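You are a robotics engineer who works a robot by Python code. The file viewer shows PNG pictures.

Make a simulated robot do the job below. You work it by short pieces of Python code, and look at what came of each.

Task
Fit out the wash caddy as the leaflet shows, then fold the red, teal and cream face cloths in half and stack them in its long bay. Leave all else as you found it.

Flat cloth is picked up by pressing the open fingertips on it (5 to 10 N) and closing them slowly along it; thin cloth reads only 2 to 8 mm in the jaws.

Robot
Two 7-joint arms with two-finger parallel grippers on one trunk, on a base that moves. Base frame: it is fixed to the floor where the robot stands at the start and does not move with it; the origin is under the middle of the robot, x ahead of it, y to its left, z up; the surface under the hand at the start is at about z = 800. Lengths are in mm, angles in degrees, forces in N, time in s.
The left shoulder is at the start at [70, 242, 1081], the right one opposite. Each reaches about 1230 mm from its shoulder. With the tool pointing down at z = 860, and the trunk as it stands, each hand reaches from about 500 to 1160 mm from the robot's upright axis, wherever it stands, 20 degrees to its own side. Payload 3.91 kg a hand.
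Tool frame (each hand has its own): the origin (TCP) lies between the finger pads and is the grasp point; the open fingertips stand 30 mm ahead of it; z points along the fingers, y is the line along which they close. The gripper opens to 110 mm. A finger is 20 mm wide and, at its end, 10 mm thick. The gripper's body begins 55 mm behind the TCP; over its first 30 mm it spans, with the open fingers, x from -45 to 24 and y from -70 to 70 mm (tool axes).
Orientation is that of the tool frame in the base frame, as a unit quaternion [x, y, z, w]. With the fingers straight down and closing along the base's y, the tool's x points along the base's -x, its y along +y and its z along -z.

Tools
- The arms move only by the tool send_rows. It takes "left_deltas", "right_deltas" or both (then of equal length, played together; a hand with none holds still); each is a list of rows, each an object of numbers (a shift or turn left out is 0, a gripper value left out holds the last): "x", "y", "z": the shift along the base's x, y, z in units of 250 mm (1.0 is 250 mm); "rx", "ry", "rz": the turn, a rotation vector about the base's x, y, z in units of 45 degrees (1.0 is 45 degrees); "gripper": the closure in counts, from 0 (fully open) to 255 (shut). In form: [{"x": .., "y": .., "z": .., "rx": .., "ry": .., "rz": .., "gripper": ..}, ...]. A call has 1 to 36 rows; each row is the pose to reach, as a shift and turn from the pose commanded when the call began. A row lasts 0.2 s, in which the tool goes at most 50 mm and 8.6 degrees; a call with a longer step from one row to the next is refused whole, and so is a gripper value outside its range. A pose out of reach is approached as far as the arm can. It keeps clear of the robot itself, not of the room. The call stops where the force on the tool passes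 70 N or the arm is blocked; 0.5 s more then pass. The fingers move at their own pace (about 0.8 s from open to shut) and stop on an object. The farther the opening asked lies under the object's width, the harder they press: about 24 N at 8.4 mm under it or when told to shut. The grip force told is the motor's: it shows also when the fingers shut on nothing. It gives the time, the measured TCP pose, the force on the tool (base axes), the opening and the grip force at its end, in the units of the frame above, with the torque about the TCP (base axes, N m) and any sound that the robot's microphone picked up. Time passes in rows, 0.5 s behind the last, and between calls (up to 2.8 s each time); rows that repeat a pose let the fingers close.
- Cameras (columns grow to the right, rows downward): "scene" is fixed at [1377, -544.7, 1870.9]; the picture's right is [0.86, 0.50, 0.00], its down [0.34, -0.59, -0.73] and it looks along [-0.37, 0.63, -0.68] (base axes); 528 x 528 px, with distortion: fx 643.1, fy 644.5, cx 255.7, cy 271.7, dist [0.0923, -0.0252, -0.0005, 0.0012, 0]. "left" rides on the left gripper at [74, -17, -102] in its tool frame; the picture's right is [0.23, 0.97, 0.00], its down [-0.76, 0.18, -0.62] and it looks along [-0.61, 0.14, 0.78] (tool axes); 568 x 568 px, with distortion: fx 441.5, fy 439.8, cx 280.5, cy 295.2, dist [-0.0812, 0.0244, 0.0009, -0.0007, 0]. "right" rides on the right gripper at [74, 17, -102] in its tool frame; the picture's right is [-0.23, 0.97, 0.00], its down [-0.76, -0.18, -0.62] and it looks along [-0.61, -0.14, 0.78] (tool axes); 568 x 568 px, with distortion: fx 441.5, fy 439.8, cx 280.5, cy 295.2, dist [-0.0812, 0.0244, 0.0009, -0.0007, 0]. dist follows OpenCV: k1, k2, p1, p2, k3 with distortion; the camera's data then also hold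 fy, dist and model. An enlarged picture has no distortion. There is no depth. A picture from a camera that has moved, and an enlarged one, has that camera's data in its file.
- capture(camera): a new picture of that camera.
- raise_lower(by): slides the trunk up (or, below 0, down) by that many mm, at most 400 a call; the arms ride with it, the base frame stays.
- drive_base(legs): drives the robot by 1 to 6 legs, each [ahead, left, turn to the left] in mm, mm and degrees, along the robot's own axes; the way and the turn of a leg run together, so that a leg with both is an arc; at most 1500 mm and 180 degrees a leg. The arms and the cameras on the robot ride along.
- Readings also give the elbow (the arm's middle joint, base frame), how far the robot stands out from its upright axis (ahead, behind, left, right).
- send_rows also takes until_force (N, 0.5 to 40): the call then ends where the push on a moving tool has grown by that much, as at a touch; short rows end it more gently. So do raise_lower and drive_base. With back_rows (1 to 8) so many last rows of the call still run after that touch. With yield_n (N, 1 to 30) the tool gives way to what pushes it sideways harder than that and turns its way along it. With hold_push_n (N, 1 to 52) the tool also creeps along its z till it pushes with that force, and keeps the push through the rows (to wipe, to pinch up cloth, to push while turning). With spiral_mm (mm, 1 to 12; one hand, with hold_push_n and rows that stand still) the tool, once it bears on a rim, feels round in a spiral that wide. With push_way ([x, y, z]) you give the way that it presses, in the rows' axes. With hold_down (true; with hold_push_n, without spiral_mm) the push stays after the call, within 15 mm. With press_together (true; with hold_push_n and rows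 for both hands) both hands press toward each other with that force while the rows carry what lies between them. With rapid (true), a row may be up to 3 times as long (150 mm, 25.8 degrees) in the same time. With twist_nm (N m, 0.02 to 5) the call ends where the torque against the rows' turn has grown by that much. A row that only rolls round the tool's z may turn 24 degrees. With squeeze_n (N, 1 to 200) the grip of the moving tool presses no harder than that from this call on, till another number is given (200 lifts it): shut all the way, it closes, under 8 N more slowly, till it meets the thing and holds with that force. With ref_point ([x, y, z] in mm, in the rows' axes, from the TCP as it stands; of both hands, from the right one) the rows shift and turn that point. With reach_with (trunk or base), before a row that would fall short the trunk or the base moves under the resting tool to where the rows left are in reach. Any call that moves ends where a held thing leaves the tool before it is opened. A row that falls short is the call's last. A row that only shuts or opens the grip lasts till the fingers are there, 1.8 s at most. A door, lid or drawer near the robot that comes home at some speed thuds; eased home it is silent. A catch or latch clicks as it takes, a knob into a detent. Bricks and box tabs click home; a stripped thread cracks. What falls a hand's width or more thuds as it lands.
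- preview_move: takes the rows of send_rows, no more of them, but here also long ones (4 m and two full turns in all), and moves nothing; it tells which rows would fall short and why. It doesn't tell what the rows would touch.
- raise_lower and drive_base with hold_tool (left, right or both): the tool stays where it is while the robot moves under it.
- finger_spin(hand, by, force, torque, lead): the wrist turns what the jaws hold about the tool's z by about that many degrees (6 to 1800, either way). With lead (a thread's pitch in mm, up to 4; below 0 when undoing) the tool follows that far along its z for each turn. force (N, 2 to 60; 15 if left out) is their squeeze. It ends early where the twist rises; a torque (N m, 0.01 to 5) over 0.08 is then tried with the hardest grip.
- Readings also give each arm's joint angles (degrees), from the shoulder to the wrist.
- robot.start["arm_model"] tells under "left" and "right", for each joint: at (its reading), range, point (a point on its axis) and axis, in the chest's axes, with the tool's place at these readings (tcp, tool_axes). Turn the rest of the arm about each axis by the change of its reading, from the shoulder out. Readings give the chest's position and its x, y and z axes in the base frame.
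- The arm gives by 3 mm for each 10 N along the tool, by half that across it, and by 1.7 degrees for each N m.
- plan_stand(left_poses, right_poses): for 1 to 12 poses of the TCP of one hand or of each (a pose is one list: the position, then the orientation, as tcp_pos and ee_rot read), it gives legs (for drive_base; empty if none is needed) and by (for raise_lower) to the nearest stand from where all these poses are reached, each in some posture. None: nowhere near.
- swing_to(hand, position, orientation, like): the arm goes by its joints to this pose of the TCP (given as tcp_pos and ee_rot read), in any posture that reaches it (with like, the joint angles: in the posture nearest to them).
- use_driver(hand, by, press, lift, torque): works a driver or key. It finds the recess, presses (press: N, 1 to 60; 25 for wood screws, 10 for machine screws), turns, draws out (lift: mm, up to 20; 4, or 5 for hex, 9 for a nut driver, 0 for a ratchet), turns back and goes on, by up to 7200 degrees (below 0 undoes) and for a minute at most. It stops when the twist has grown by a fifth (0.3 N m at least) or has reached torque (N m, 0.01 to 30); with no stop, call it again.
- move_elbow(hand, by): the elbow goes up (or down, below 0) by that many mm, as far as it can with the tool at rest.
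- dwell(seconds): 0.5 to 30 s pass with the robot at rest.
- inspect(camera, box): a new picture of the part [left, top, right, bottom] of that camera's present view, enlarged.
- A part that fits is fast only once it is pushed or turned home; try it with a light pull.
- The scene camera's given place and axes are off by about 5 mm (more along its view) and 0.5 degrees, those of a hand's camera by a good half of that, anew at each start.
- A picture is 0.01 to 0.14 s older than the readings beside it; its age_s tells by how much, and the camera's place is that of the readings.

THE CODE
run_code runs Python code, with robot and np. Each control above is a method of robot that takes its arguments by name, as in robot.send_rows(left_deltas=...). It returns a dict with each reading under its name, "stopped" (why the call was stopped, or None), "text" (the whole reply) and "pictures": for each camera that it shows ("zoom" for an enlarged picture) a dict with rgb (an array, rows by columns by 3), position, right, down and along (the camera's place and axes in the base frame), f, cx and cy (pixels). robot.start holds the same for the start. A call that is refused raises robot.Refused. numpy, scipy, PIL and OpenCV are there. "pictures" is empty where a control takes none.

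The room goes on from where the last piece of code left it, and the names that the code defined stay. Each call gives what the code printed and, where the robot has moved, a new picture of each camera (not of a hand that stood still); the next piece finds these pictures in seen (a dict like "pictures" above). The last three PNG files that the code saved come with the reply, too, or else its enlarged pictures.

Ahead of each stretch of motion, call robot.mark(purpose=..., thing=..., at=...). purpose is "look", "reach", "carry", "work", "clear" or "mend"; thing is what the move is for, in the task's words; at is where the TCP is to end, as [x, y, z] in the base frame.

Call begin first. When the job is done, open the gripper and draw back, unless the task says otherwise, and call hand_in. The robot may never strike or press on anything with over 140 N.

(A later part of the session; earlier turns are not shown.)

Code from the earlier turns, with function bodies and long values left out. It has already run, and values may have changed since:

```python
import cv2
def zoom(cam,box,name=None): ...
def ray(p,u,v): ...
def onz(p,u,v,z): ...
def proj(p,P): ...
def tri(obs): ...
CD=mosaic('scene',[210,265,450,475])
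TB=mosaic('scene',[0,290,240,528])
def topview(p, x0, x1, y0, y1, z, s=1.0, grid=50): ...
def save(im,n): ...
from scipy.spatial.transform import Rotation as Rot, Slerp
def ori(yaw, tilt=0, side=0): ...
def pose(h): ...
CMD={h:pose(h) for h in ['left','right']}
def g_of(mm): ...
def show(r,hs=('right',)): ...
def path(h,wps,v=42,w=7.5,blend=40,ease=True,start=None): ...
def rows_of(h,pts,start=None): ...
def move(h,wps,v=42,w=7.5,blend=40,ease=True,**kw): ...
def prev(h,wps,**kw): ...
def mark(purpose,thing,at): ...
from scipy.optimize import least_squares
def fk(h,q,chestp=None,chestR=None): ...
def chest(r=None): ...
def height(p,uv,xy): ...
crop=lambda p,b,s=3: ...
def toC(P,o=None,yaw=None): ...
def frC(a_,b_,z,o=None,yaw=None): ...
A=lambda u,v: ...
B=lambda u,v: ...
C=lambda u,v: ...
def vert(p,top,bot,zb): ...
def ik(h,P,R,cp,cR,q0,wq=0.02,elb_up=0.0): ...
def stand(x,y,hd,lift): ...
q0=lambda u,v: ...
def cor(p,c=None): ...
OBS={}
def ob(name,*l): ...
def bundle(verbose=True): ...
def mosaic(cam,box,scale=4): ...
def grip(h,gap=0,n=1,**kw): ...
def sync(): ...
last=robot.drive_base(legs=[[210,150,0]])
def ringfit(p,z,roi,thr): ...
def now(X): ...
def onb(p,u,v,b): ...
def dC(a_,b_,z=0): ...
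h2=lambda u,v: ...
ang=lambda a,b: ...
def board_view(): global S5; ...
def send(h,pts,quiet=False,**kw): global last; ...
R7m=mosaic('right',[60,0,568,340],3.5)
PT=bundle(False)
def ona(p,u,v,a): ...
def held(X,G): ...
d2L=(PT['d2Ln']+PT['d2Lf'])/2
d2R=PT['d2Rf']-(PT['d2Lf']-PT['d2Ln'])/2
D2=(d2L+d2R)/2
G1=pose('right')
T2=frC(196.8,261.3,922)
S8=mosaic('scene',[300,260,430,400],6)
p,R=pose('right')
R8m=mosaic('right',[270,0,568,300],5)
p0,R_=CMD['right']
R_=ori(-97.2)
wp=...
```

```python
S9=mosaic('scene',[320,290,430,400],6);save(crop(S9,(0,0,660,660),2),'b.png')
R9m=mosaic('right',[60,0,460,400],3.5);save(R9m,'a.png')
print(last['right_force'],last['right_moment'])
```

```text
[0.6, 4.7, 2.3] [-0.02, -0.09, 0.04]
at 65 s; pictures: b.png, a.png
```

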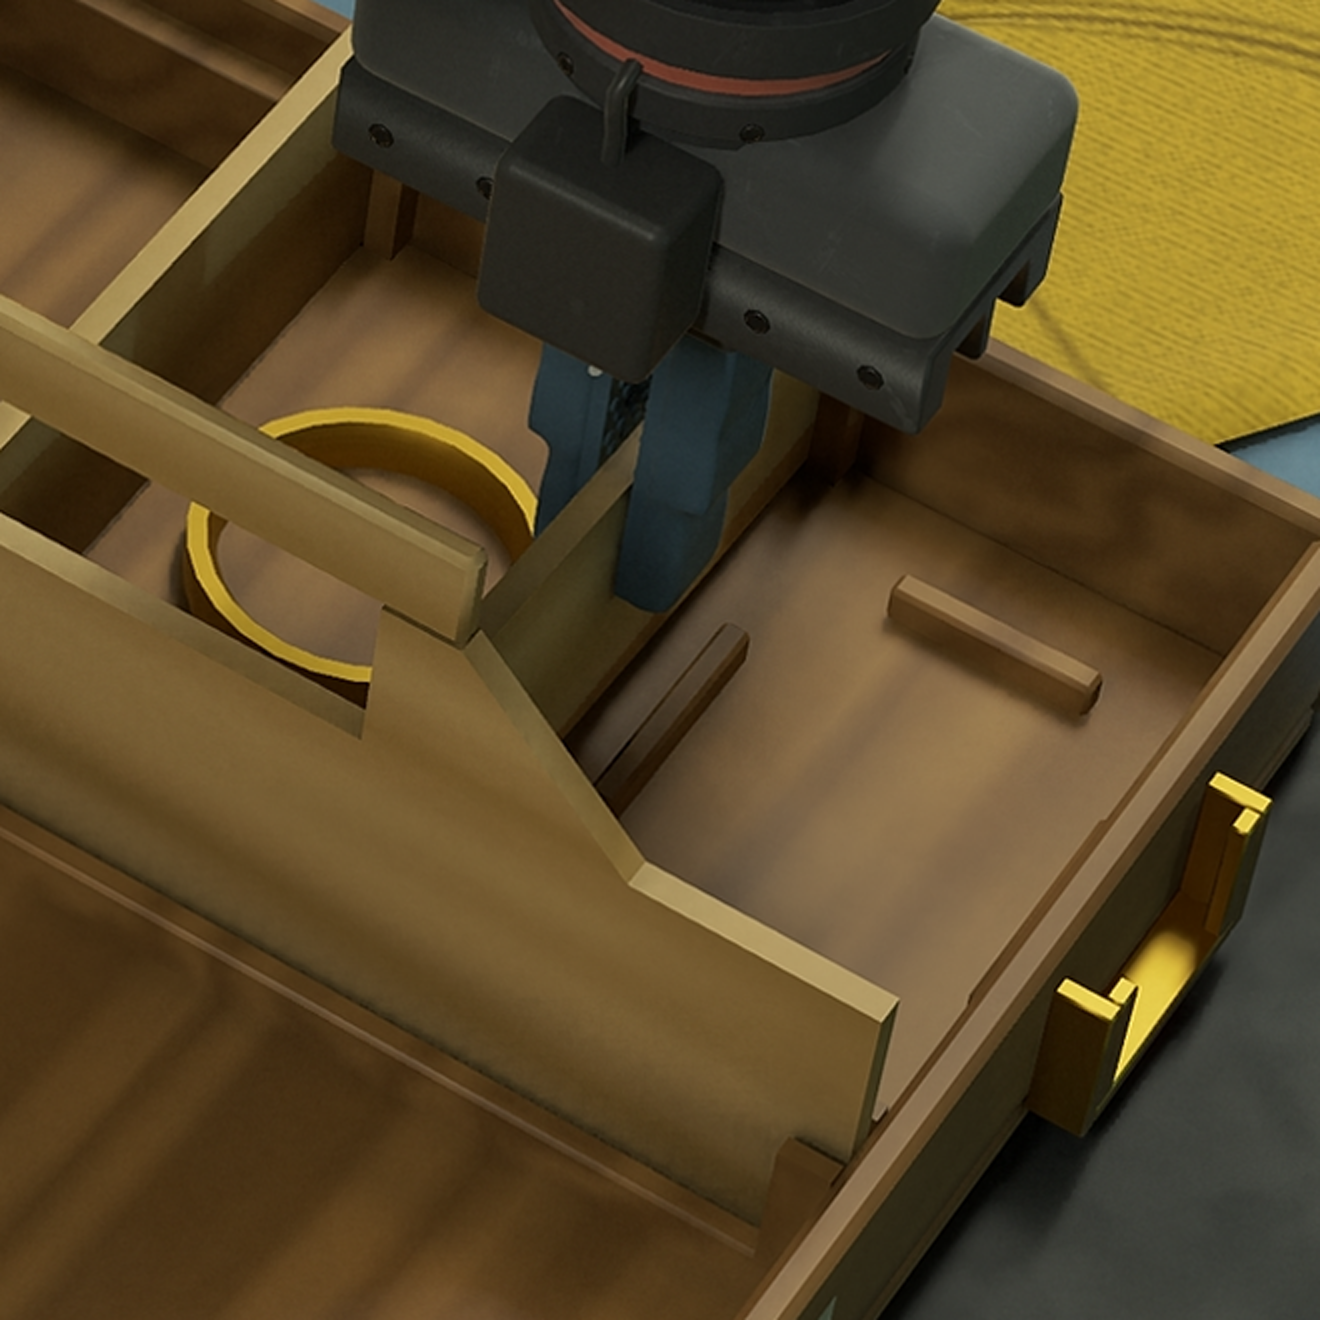

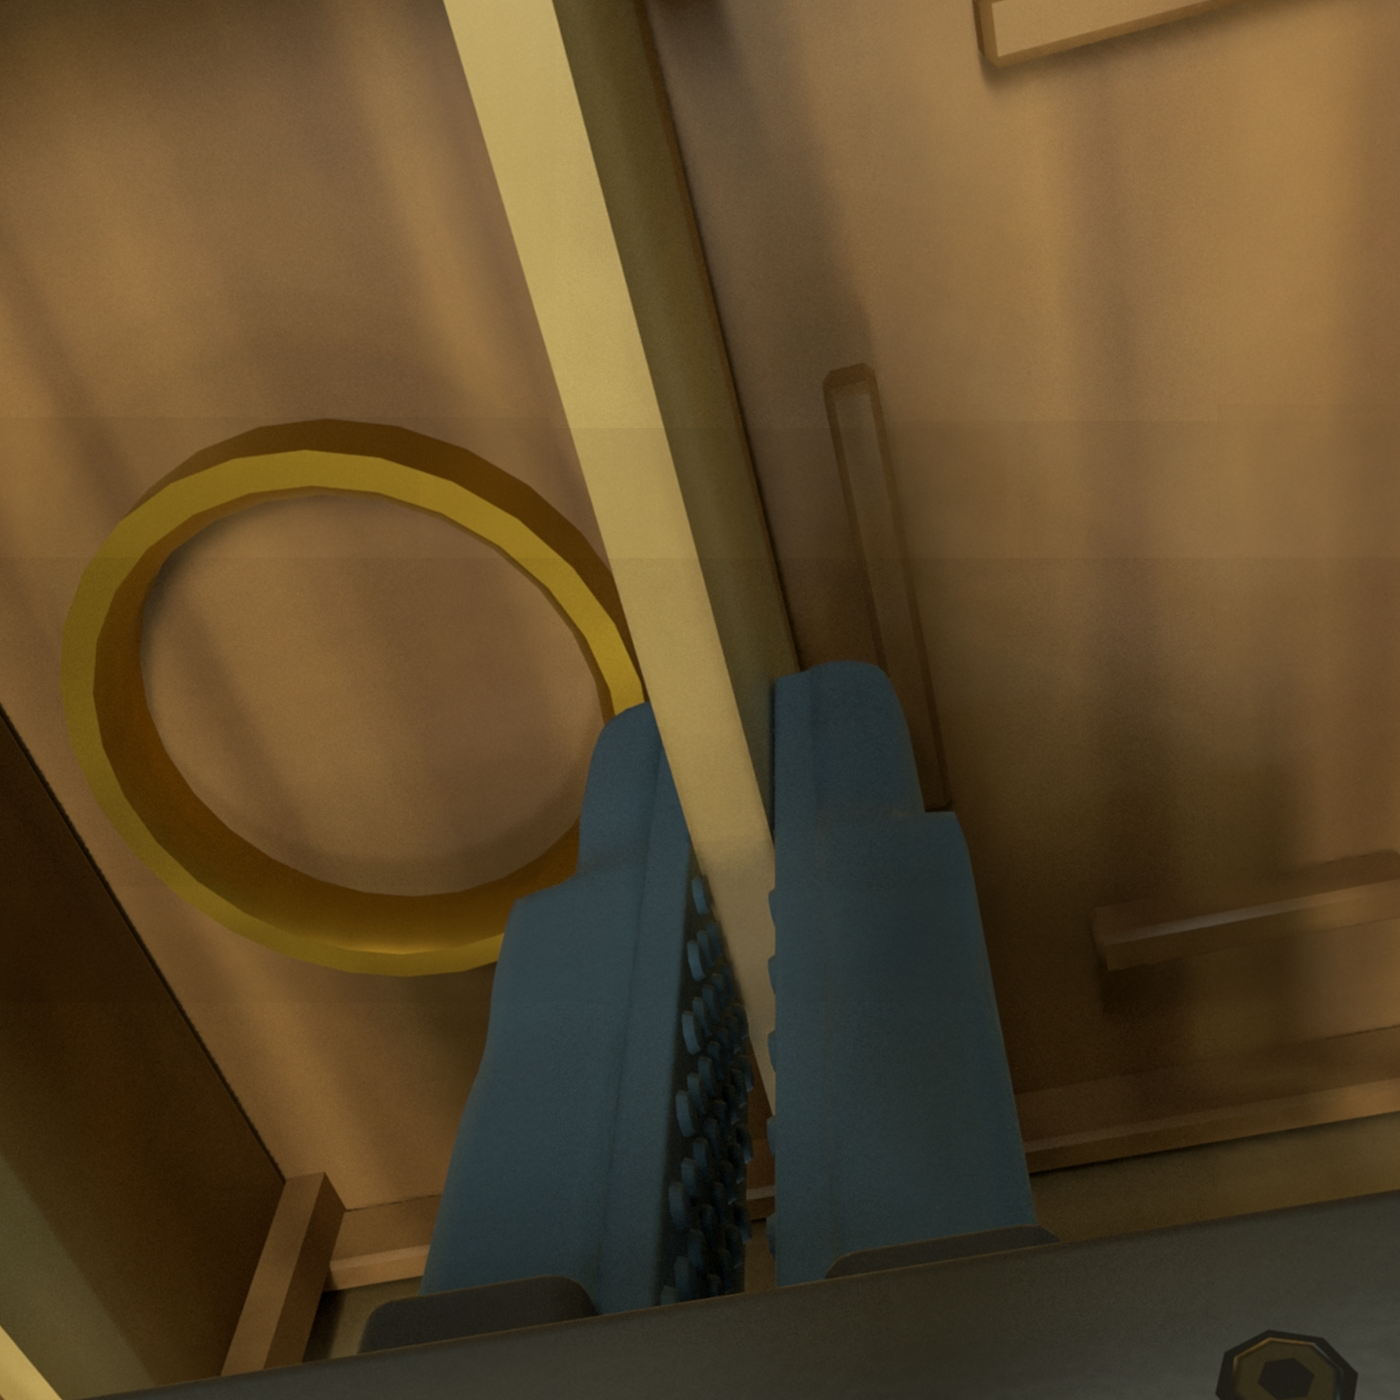

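```python
def tool_ray(m,u,v):
    o,d=ray(cor(m),u,v);p,R=m['tool'];return R.inv().apply(o-p),R.inv().apply(d)
def on_tool(m,u,v,axis,val):
    o,d=tool_ray(m,u,v);return o+d*(val-o[axis])/d[axis]
a=[on_tool(R7m,*q,2,2.7) for q in [(431,0),(650,700),(543,0),(742,700)]];print(a)
print([on_tool(R9m,*q,1,y) for q,y in [((443,0),a[0][1]),((650,700),a[1][1]),((552,0),a[2][1]),((743,700),a[3][1])]])
c=cor(S9)
print([ona(c,*h2(*q),199.2) for q in [(808,457),(564,737),(630,487),(484,630)]],[ona(c,*h2(*q),193.2) for q in [(535,540),(485,596)]])
print('rail',[toC(onz(cor(R8m),*q,z)) for z in [820,822,824] for q in [(968,1258),(968,1298)]],toC(onz(cor(R8m),937,1203,810.5)),toC(onz(cor(R8m),1030,1183,810.5)))
```

```text
[array([66.1, -3.1,  2.7]), array([22.5, -2.9,  2.7]), array([64.7,  3. ,  2.7]), array([21. ,  3.6,  2.7])]
[array([65.7, -3.1,  6.8]), array([22.1, -2.9,  3.3]), array([64.3,  3. ,  7.3]), array([20.2,  3.6,  4.1])]
[array([199.2, 335.4, 811.6]), array([199.2, 245. , 818.3]), array([199.2, 254. , 876.1]), array([199.2, 202.6, 886.3])] [array([193.2, 231.5, 878.7]), array([193.2, 214.6, 879.7])]
rail [array([281.8, 182.7, 820. ]), array([281.9, 177.3, 820. ]), array([281.1, 184.2, 822. ]), array([281.3, 178.8, 822. ]), array([280.4, 185.6, 824. ]), array([280.6, 180.4, 824. ])] [281.4 183.9 810.5] [291.4 184.3 810.5]
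at 65 s; pictures: none, as the robot has not moved
```

```python
p0,R_=CMD['right'];piv=frC(196.2,182.5,822.8);ax=dC(1,0)
pts=[]
for i in range(1,4):
    dR=Rot.from_rotvec(ax*np.radians(4.25*i/3));pts.append((piv+dR.apply(p0-piv)+dC(0,3.4*i/3,2.5*min(1,i/2)),dR*R_,None))
print(toC(pts[-1][0]))
mark('mend','second divider',pts[-1][0])
r=send('right',pts)
print(toC(pose('right')[0]))
S9=mosaic('scene',[320,290,430,400],6);save(crop(S9,(0,0,660,660),2),'b.png')
```

```text
[196.1 262.4 886.4]
t 66.3 stopped None
right [1137.8  350.7  885.5] yaw -97.3 zax [0.012, 0.074, -0.997] F [0.4, 0.2, -0.7] M [-0.02, 0.05, 0.01] gap 5.2 24.0 J [80.8, -0.9, -97.9, 53.0, -91.0, 73.8, -28.4] elb [813.0, -47.0, 1189.0]
["right joints allow a turn about the tool's z of: [200.0, -140.0]"]
[195.8 260.1 885.5]
at 66 s; pictures: scene, right, b.png
```

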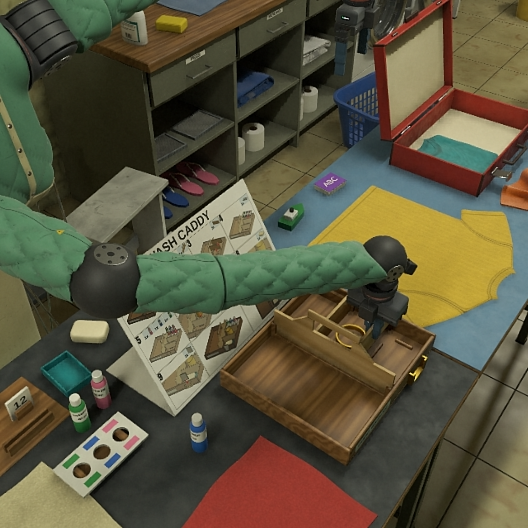

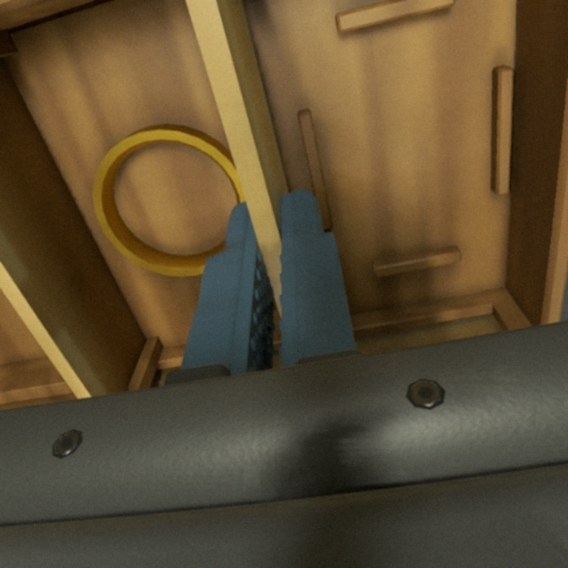

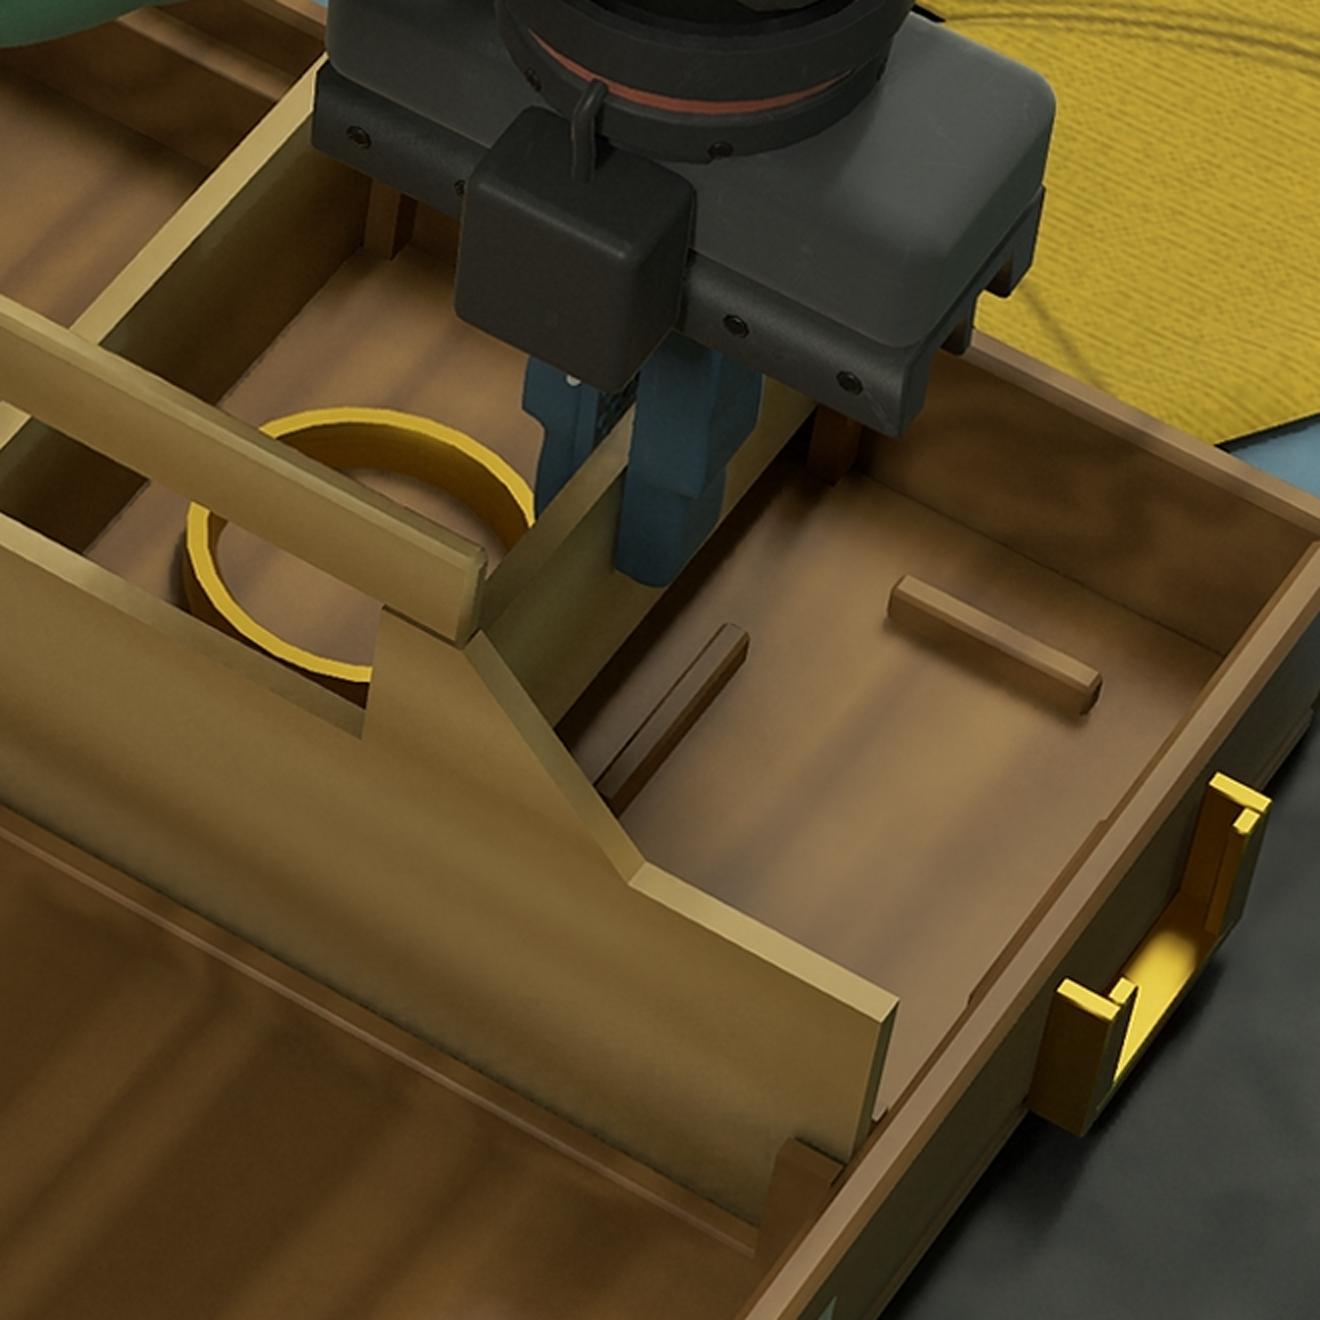

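```python
p0,R_=CMD['right']
r=send('right',[(p0+dC(0.2,2.8),R_,None)])
print(toC(pose('right')[0]))
```

```text
t 66.8 stopped None
right [1138.8  352.6  885.5] yaw -97.3 zax [0.01, 0.073, -0.997] F [-0.3, -1.4, -0.1] M [-0.12, -0.01, 0.01] gap 5.2 24.0 J [80.8, -1.3, -97.9, 52.3, -91.0, 74.0, -28.6] elb [813.0, -43.0, 1189.0]
["right joints allow a turn about the tool's z of: [200.0, -140.0]"]
[196.5 262.1 885.5]
at 67 s; pictures: scene
```

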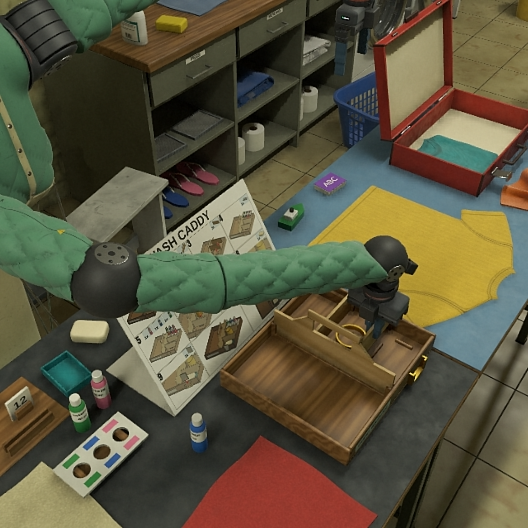

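```python
p0,R_=CMD['right']
mark('carry','second divider',p0-[0,0,13])
r=send('right',[(p0+dC(0,-0.2,-dz),R_,None) for dz in [3,6,10,14,18,21]],until_force=12)
print(toC(pose('right')[0]))
S9=mosaic('scene',[320,290,430,400],6);save(crop(S9,(0,0,660,660),2),'b.png')
```

```text
t 68.8 stopped stopped in row 6 (right hand): the force on the tool changed by as much as was asked; the commanded pose now lies on the row's line, as far along as the tool got
right [1138.8  353.1  871.7] yaw -97.2 zax [0.013, 0.07, -0.997] F [0.8, 0.3, 2.5] M [-0.16, -0.07, 0.03] gap 5.2 23.9 J [80.0, -1.7, -98.3, 51.4, -91.4, 73.3, -29.1] elb [811.0, -39.0, 1181.0]
["right joints allow a turn about the tool's z of: [200.0, -140.0]", "stopped in row 6 (right hand): the force on the tool changed by as much as was asked; the commanded pose now lies on the row's line, as far along as the tool got"]
[196.4 262.6 871.7]
at 69 s; pictures: scene, right, b.png
```

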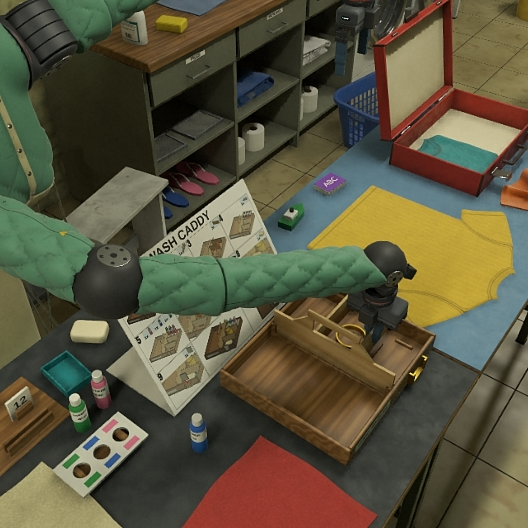

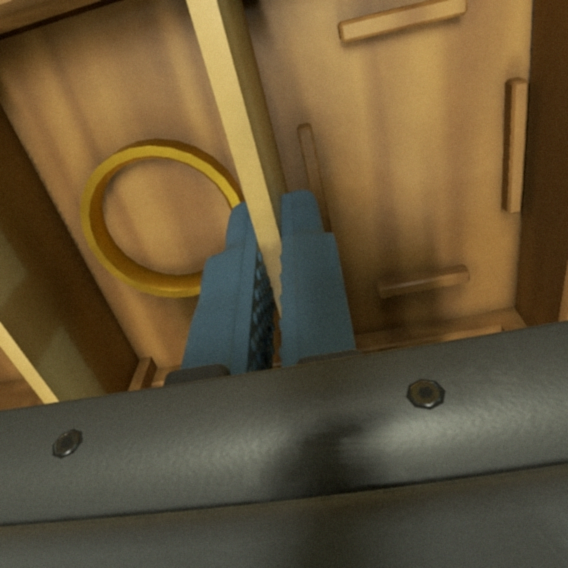

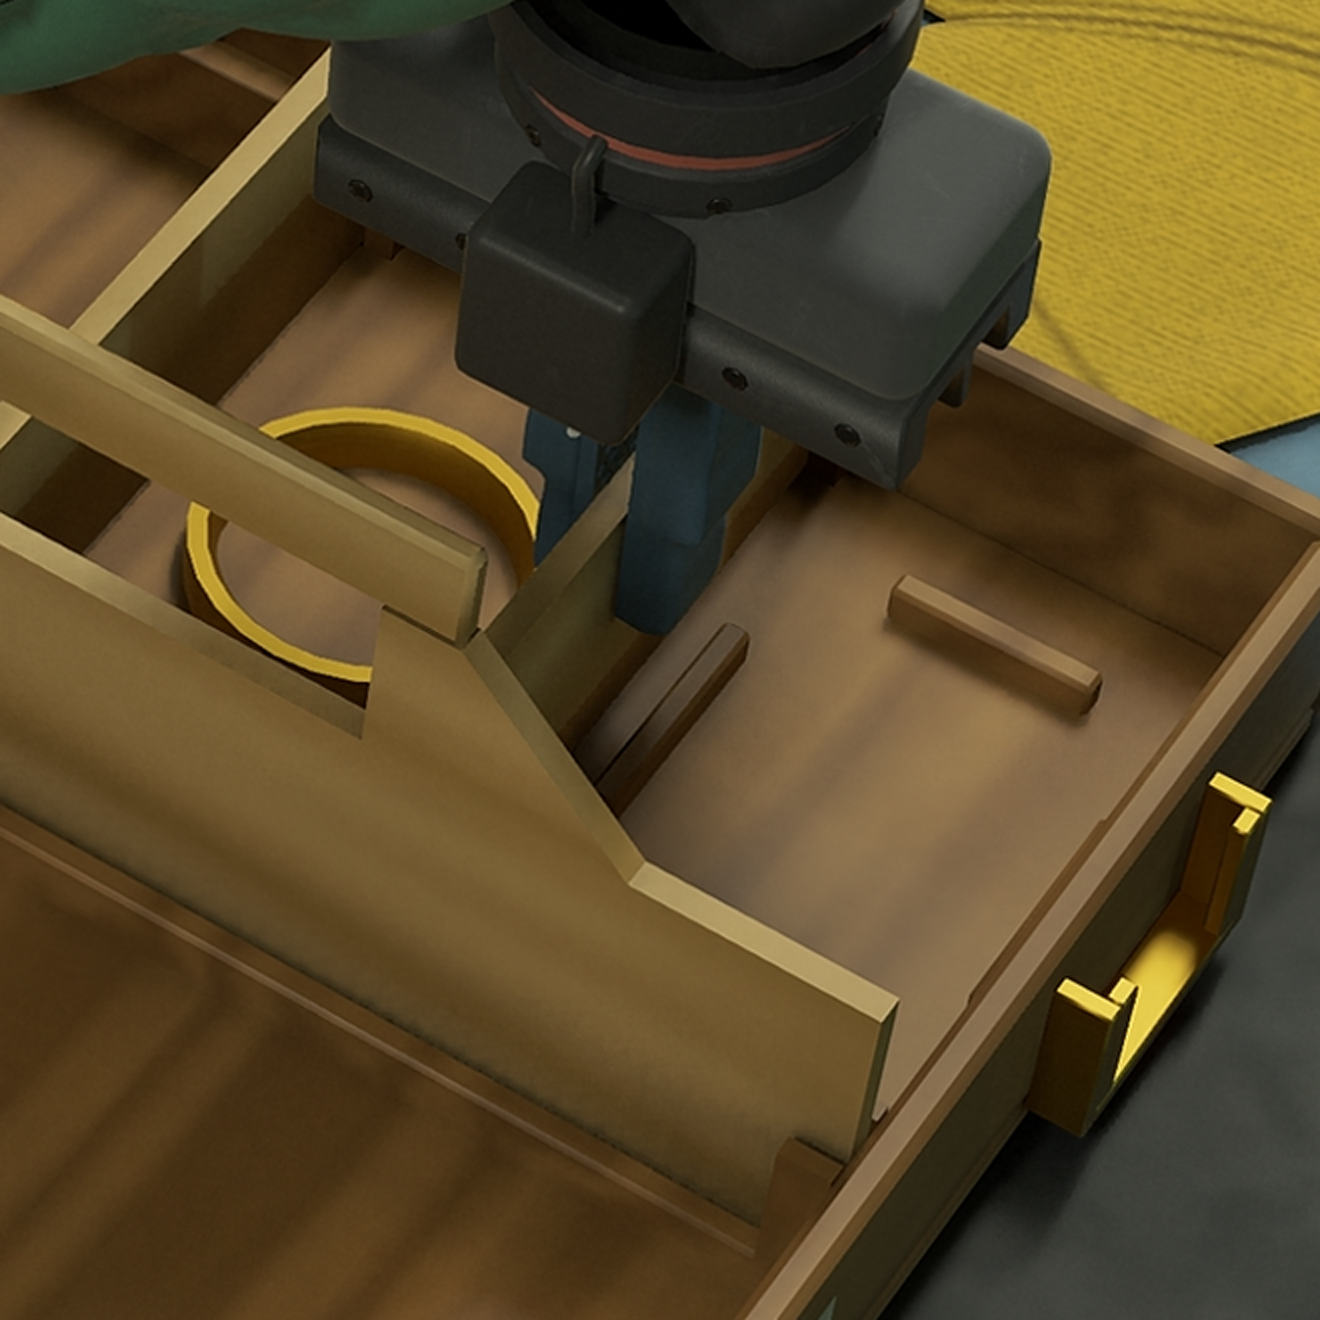

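```python
p0,R_=CMD['right']
mark('clear','second divider',p0+[0,0,130])
r=send('right',[(p0,R_,26)],quiet=True)
PC=np.mean([PT[n] for n in ['pl_nr','pl_fr','pl_nl','pl_fl']],0);print(PC)
mark('reach','bottle plate',PC+[0,0,27])
wp=[(p0+[0,-4,140],None,None),([960,-40,1100],ori(-40),60),([PC[0]+10,PC[1],1110],ori(-8.3),82)]
r=move('right',wp,v=[38,46,46],blend=[45,110])
R10=dict(seen['right'],cam='right') if False else None
R10m=mosaic('right',[0,0,568,400],3);save(R10m,'a.png')
```

```text
[ 811.7 -127.7  821.6]
t 73.5 stopped None
right [ 821.1 -126.9 1109.9] yaw -8.1 zax [-0.002, -0.002, -1.0] F [-0.1, 0.8, -0.1] M [-0.09, -0.01, 0.01] gap 82.2 0.1 J [97.0, 63.1, -94.8, 126.7, -86.9, 89.2, -108.4] elb [556.0, -558.0, 1309.0]
["right joints allow a turn about the tool's z of: [280.0, -60.0]"]
at 73 s; pictures: scene, right, a.png
```

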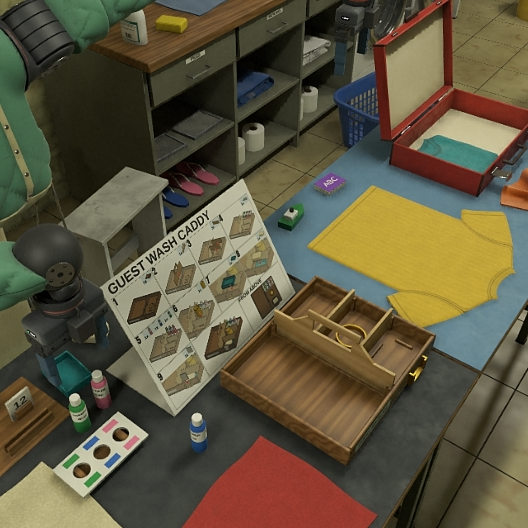

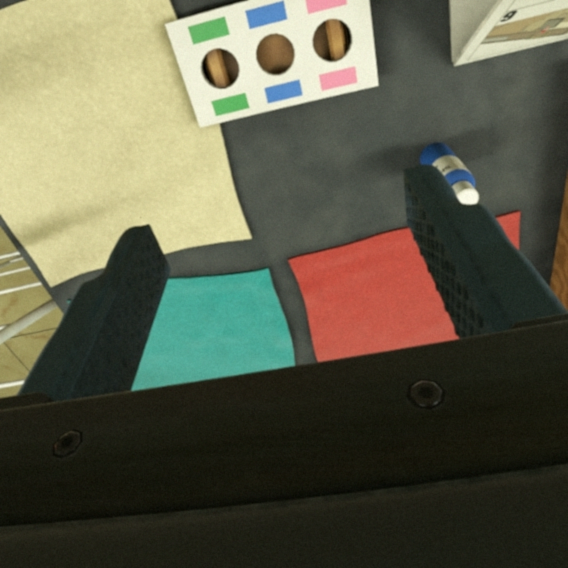

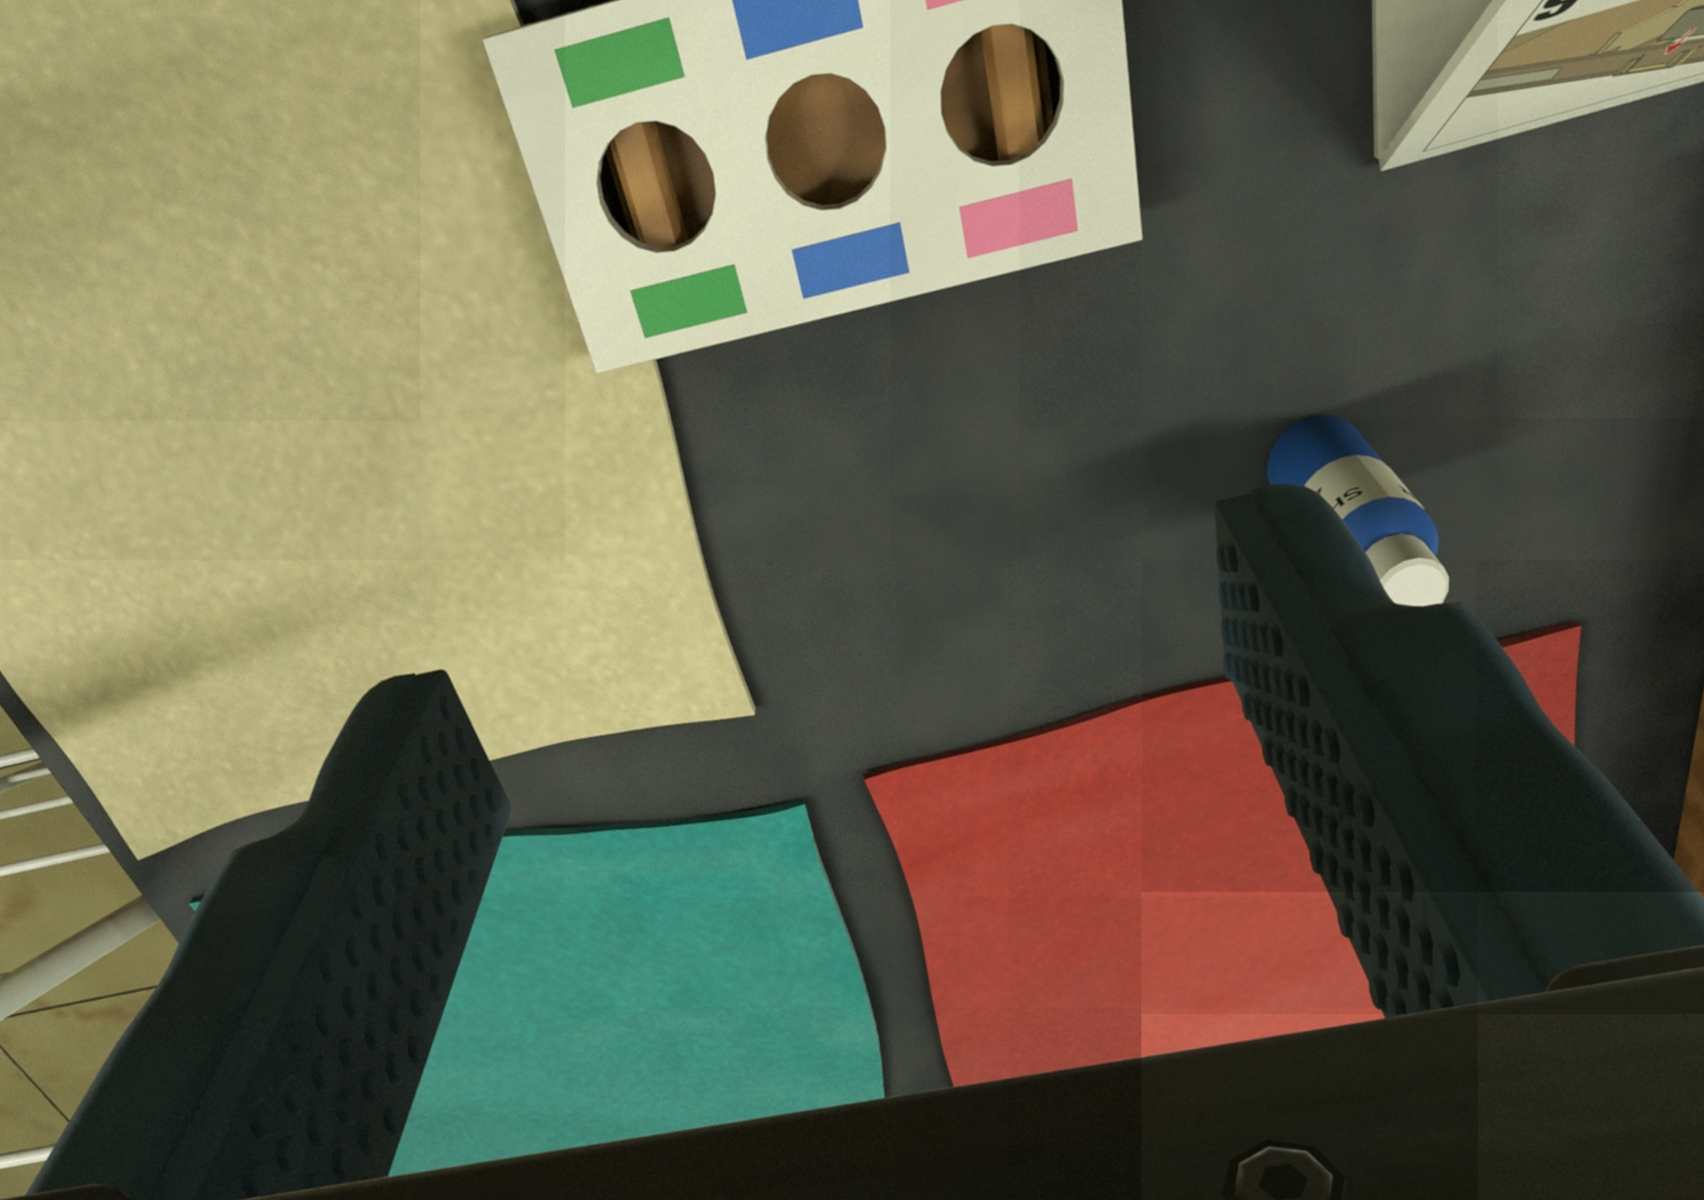

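```python
ob('pl_nr',(R10m,483,39));ob('pl_fr',(R10m,597,373));ob('pl_fl',(R10m,1142,239));ob('g1',(R10m,555,49));ob('g2',(R10m,573,107));ob('g3',(R10m,684,76));ob('g4',(R10m,669,17));ob('g5',(R10m,631,291));ob('g6',(R10m,646,338));ob('p2',(R10m,1077,231));ob('p4',(R10m,968,258));ob('b2',(R10m,900,223));ob('b3',(R10m,804,298))
OBS['g1']=[o for o in OBS['g1'] if o[0] is not TB]
ob('bluecap',(TB,1184,756),(R10m,1418,586));ob('redNL',(CD,302,1016),(R10m,1580,627))
PT=bundle(False)
for n in ['pl_nr','pl_fr','pl_nl','pl_fl','g1','g2','g6','p2','bluecap','redNL']:print(n,PT[n],tri([(cor(p),u,v) for p,u,v in OBS[n]])[1])
def blob_circle(m,seed,z,thr):
    mask=thr(m['rgb'].astype(int)).astype(np.uint8);mask=cv2.morphologyEx(mask,cv2.MORPH_OPEN,np.ones((3,3)))
    n,lab=cv2.connectedComponents(mask);k=lab[seed[1],seed[0]]
    cs,_=cv2.findContours((lab==k).astype(np.uint8),cv2.RETR_EXTERNAL,cv2.CHAIN_APPROX_NONE);c=cor(m)
    P=np.array([onz(c,u,v,z) for u,v in max(cs,key=len)[:,0]])
    s=least_squares(lambda x:np.hypot(P[:,0]-x[0],P[:,1]-x[1])-x[2],[P[:,0].mean(),P[:,1].mean(),15],loss='soft_l1',f_scale=0.3);return s.x,np.percentile(s.fun,[2,98])
HO=[blob_circle(R10m,s,822.3,lambda im:im[...,2]<135) for s in [(655,185),(826,140),(1000,95)]];print(HO)
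print([toC(onz(cor(R10m),*q,z)) for z in [818] for q in [(628,170),(660,165),(1000,100),(1032,95)]])
```

```text
scene [1.5, -1.56, 2.96, -0.29, 0.04, 0.11]
left [-0.02, -0.49, -2.57, 0.02, 0.06, -0.06]
right [1.33, 0.82, 4.46, -0.02, -0.11, -0.08]
pl_nr [ 759.3 -198.3  822.1] [0.1, 0.3, 0.2, 0.2, 0.3]
pl_fr [ 841.4 -210.2  822. ] [0.3, 0.2, 0.3, 0.4, 0.2]
pl_nl [781.7 -45.1 822.2] [0.2, 0.2]
pl_fl [863.7 -57.  820.8] [0.1, 0.3, 0.4]
g1 [ 767.6 -182.8  822.4] [0.1, 0.1, 0.2, 0.1]
g2 [ 780.2 -184.8  822.5] [0.0, 0.2, 0.1, 0.2, 0.1]
g6 [ 837.7 -193.1  822.3] [0.1, 0.2, 0.3, 0.2, 0.3]
p2 [855.  -72.5 821.8] [0.1, 0.1, 0.1]
bluecap [951.1 -17.3 891.6] [0.5, 0.5]
redNL [1040.3   54.8  804.4] [0.1, 0.1]
[(array([ 804.7, -173.3,   15.5]), array([-0.2,  0.2])), (array([ 811.2, -127.8,   15.5]), array([-0.2,  0.2])), (array([817.7, -82.2,  15.5]), array([-0.2,  0.2]))]
[array([ -75.3, -307.6,  818. ]), array([ -74.3, -299. ,  818. ]), array([ -67.1, -209.3,  818. ]), array([ -66.2, -201.2,  818. ])]
at 73 s; pictures: none, as the robot has not moved
```

```python
PC=np.array([811.2,-127.8,848.0]);PY=-8.12
mark('reach','bottle plate',PC)
r=move('right',[(PC+[0.5,0,60],ori(PY),80),(PC+[0.5,0,13],None,80)],v=[42,25],blend=20)
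R11m=mosaic('right',[0,0,568,340],3);save(R11m,'a.png')
S11=mosaic('scene',[30,380,170,510],6);save(crop(S11,(0,0,840,780),2),'b.png')
```

```text
t 75.5 stopped None
right [ 810.9 -128.1  861.5] yaw -8.3 zax [0.0, 0.0, -1.0] F [-0.6, 0.2, 0.0] M [-0.03, -0.08, 0.01] gap 79.2 0.0 J [79.5, 60.3, -105.0, 122.1, -108.3, 72.4, -106.5] elb [572.0, -544.0, 1216.0]
["right joints allow a turn about the tool's z of: [280.0, -60.0]"]
at 75 s; pictures: scene, right, a.png, b.png
```

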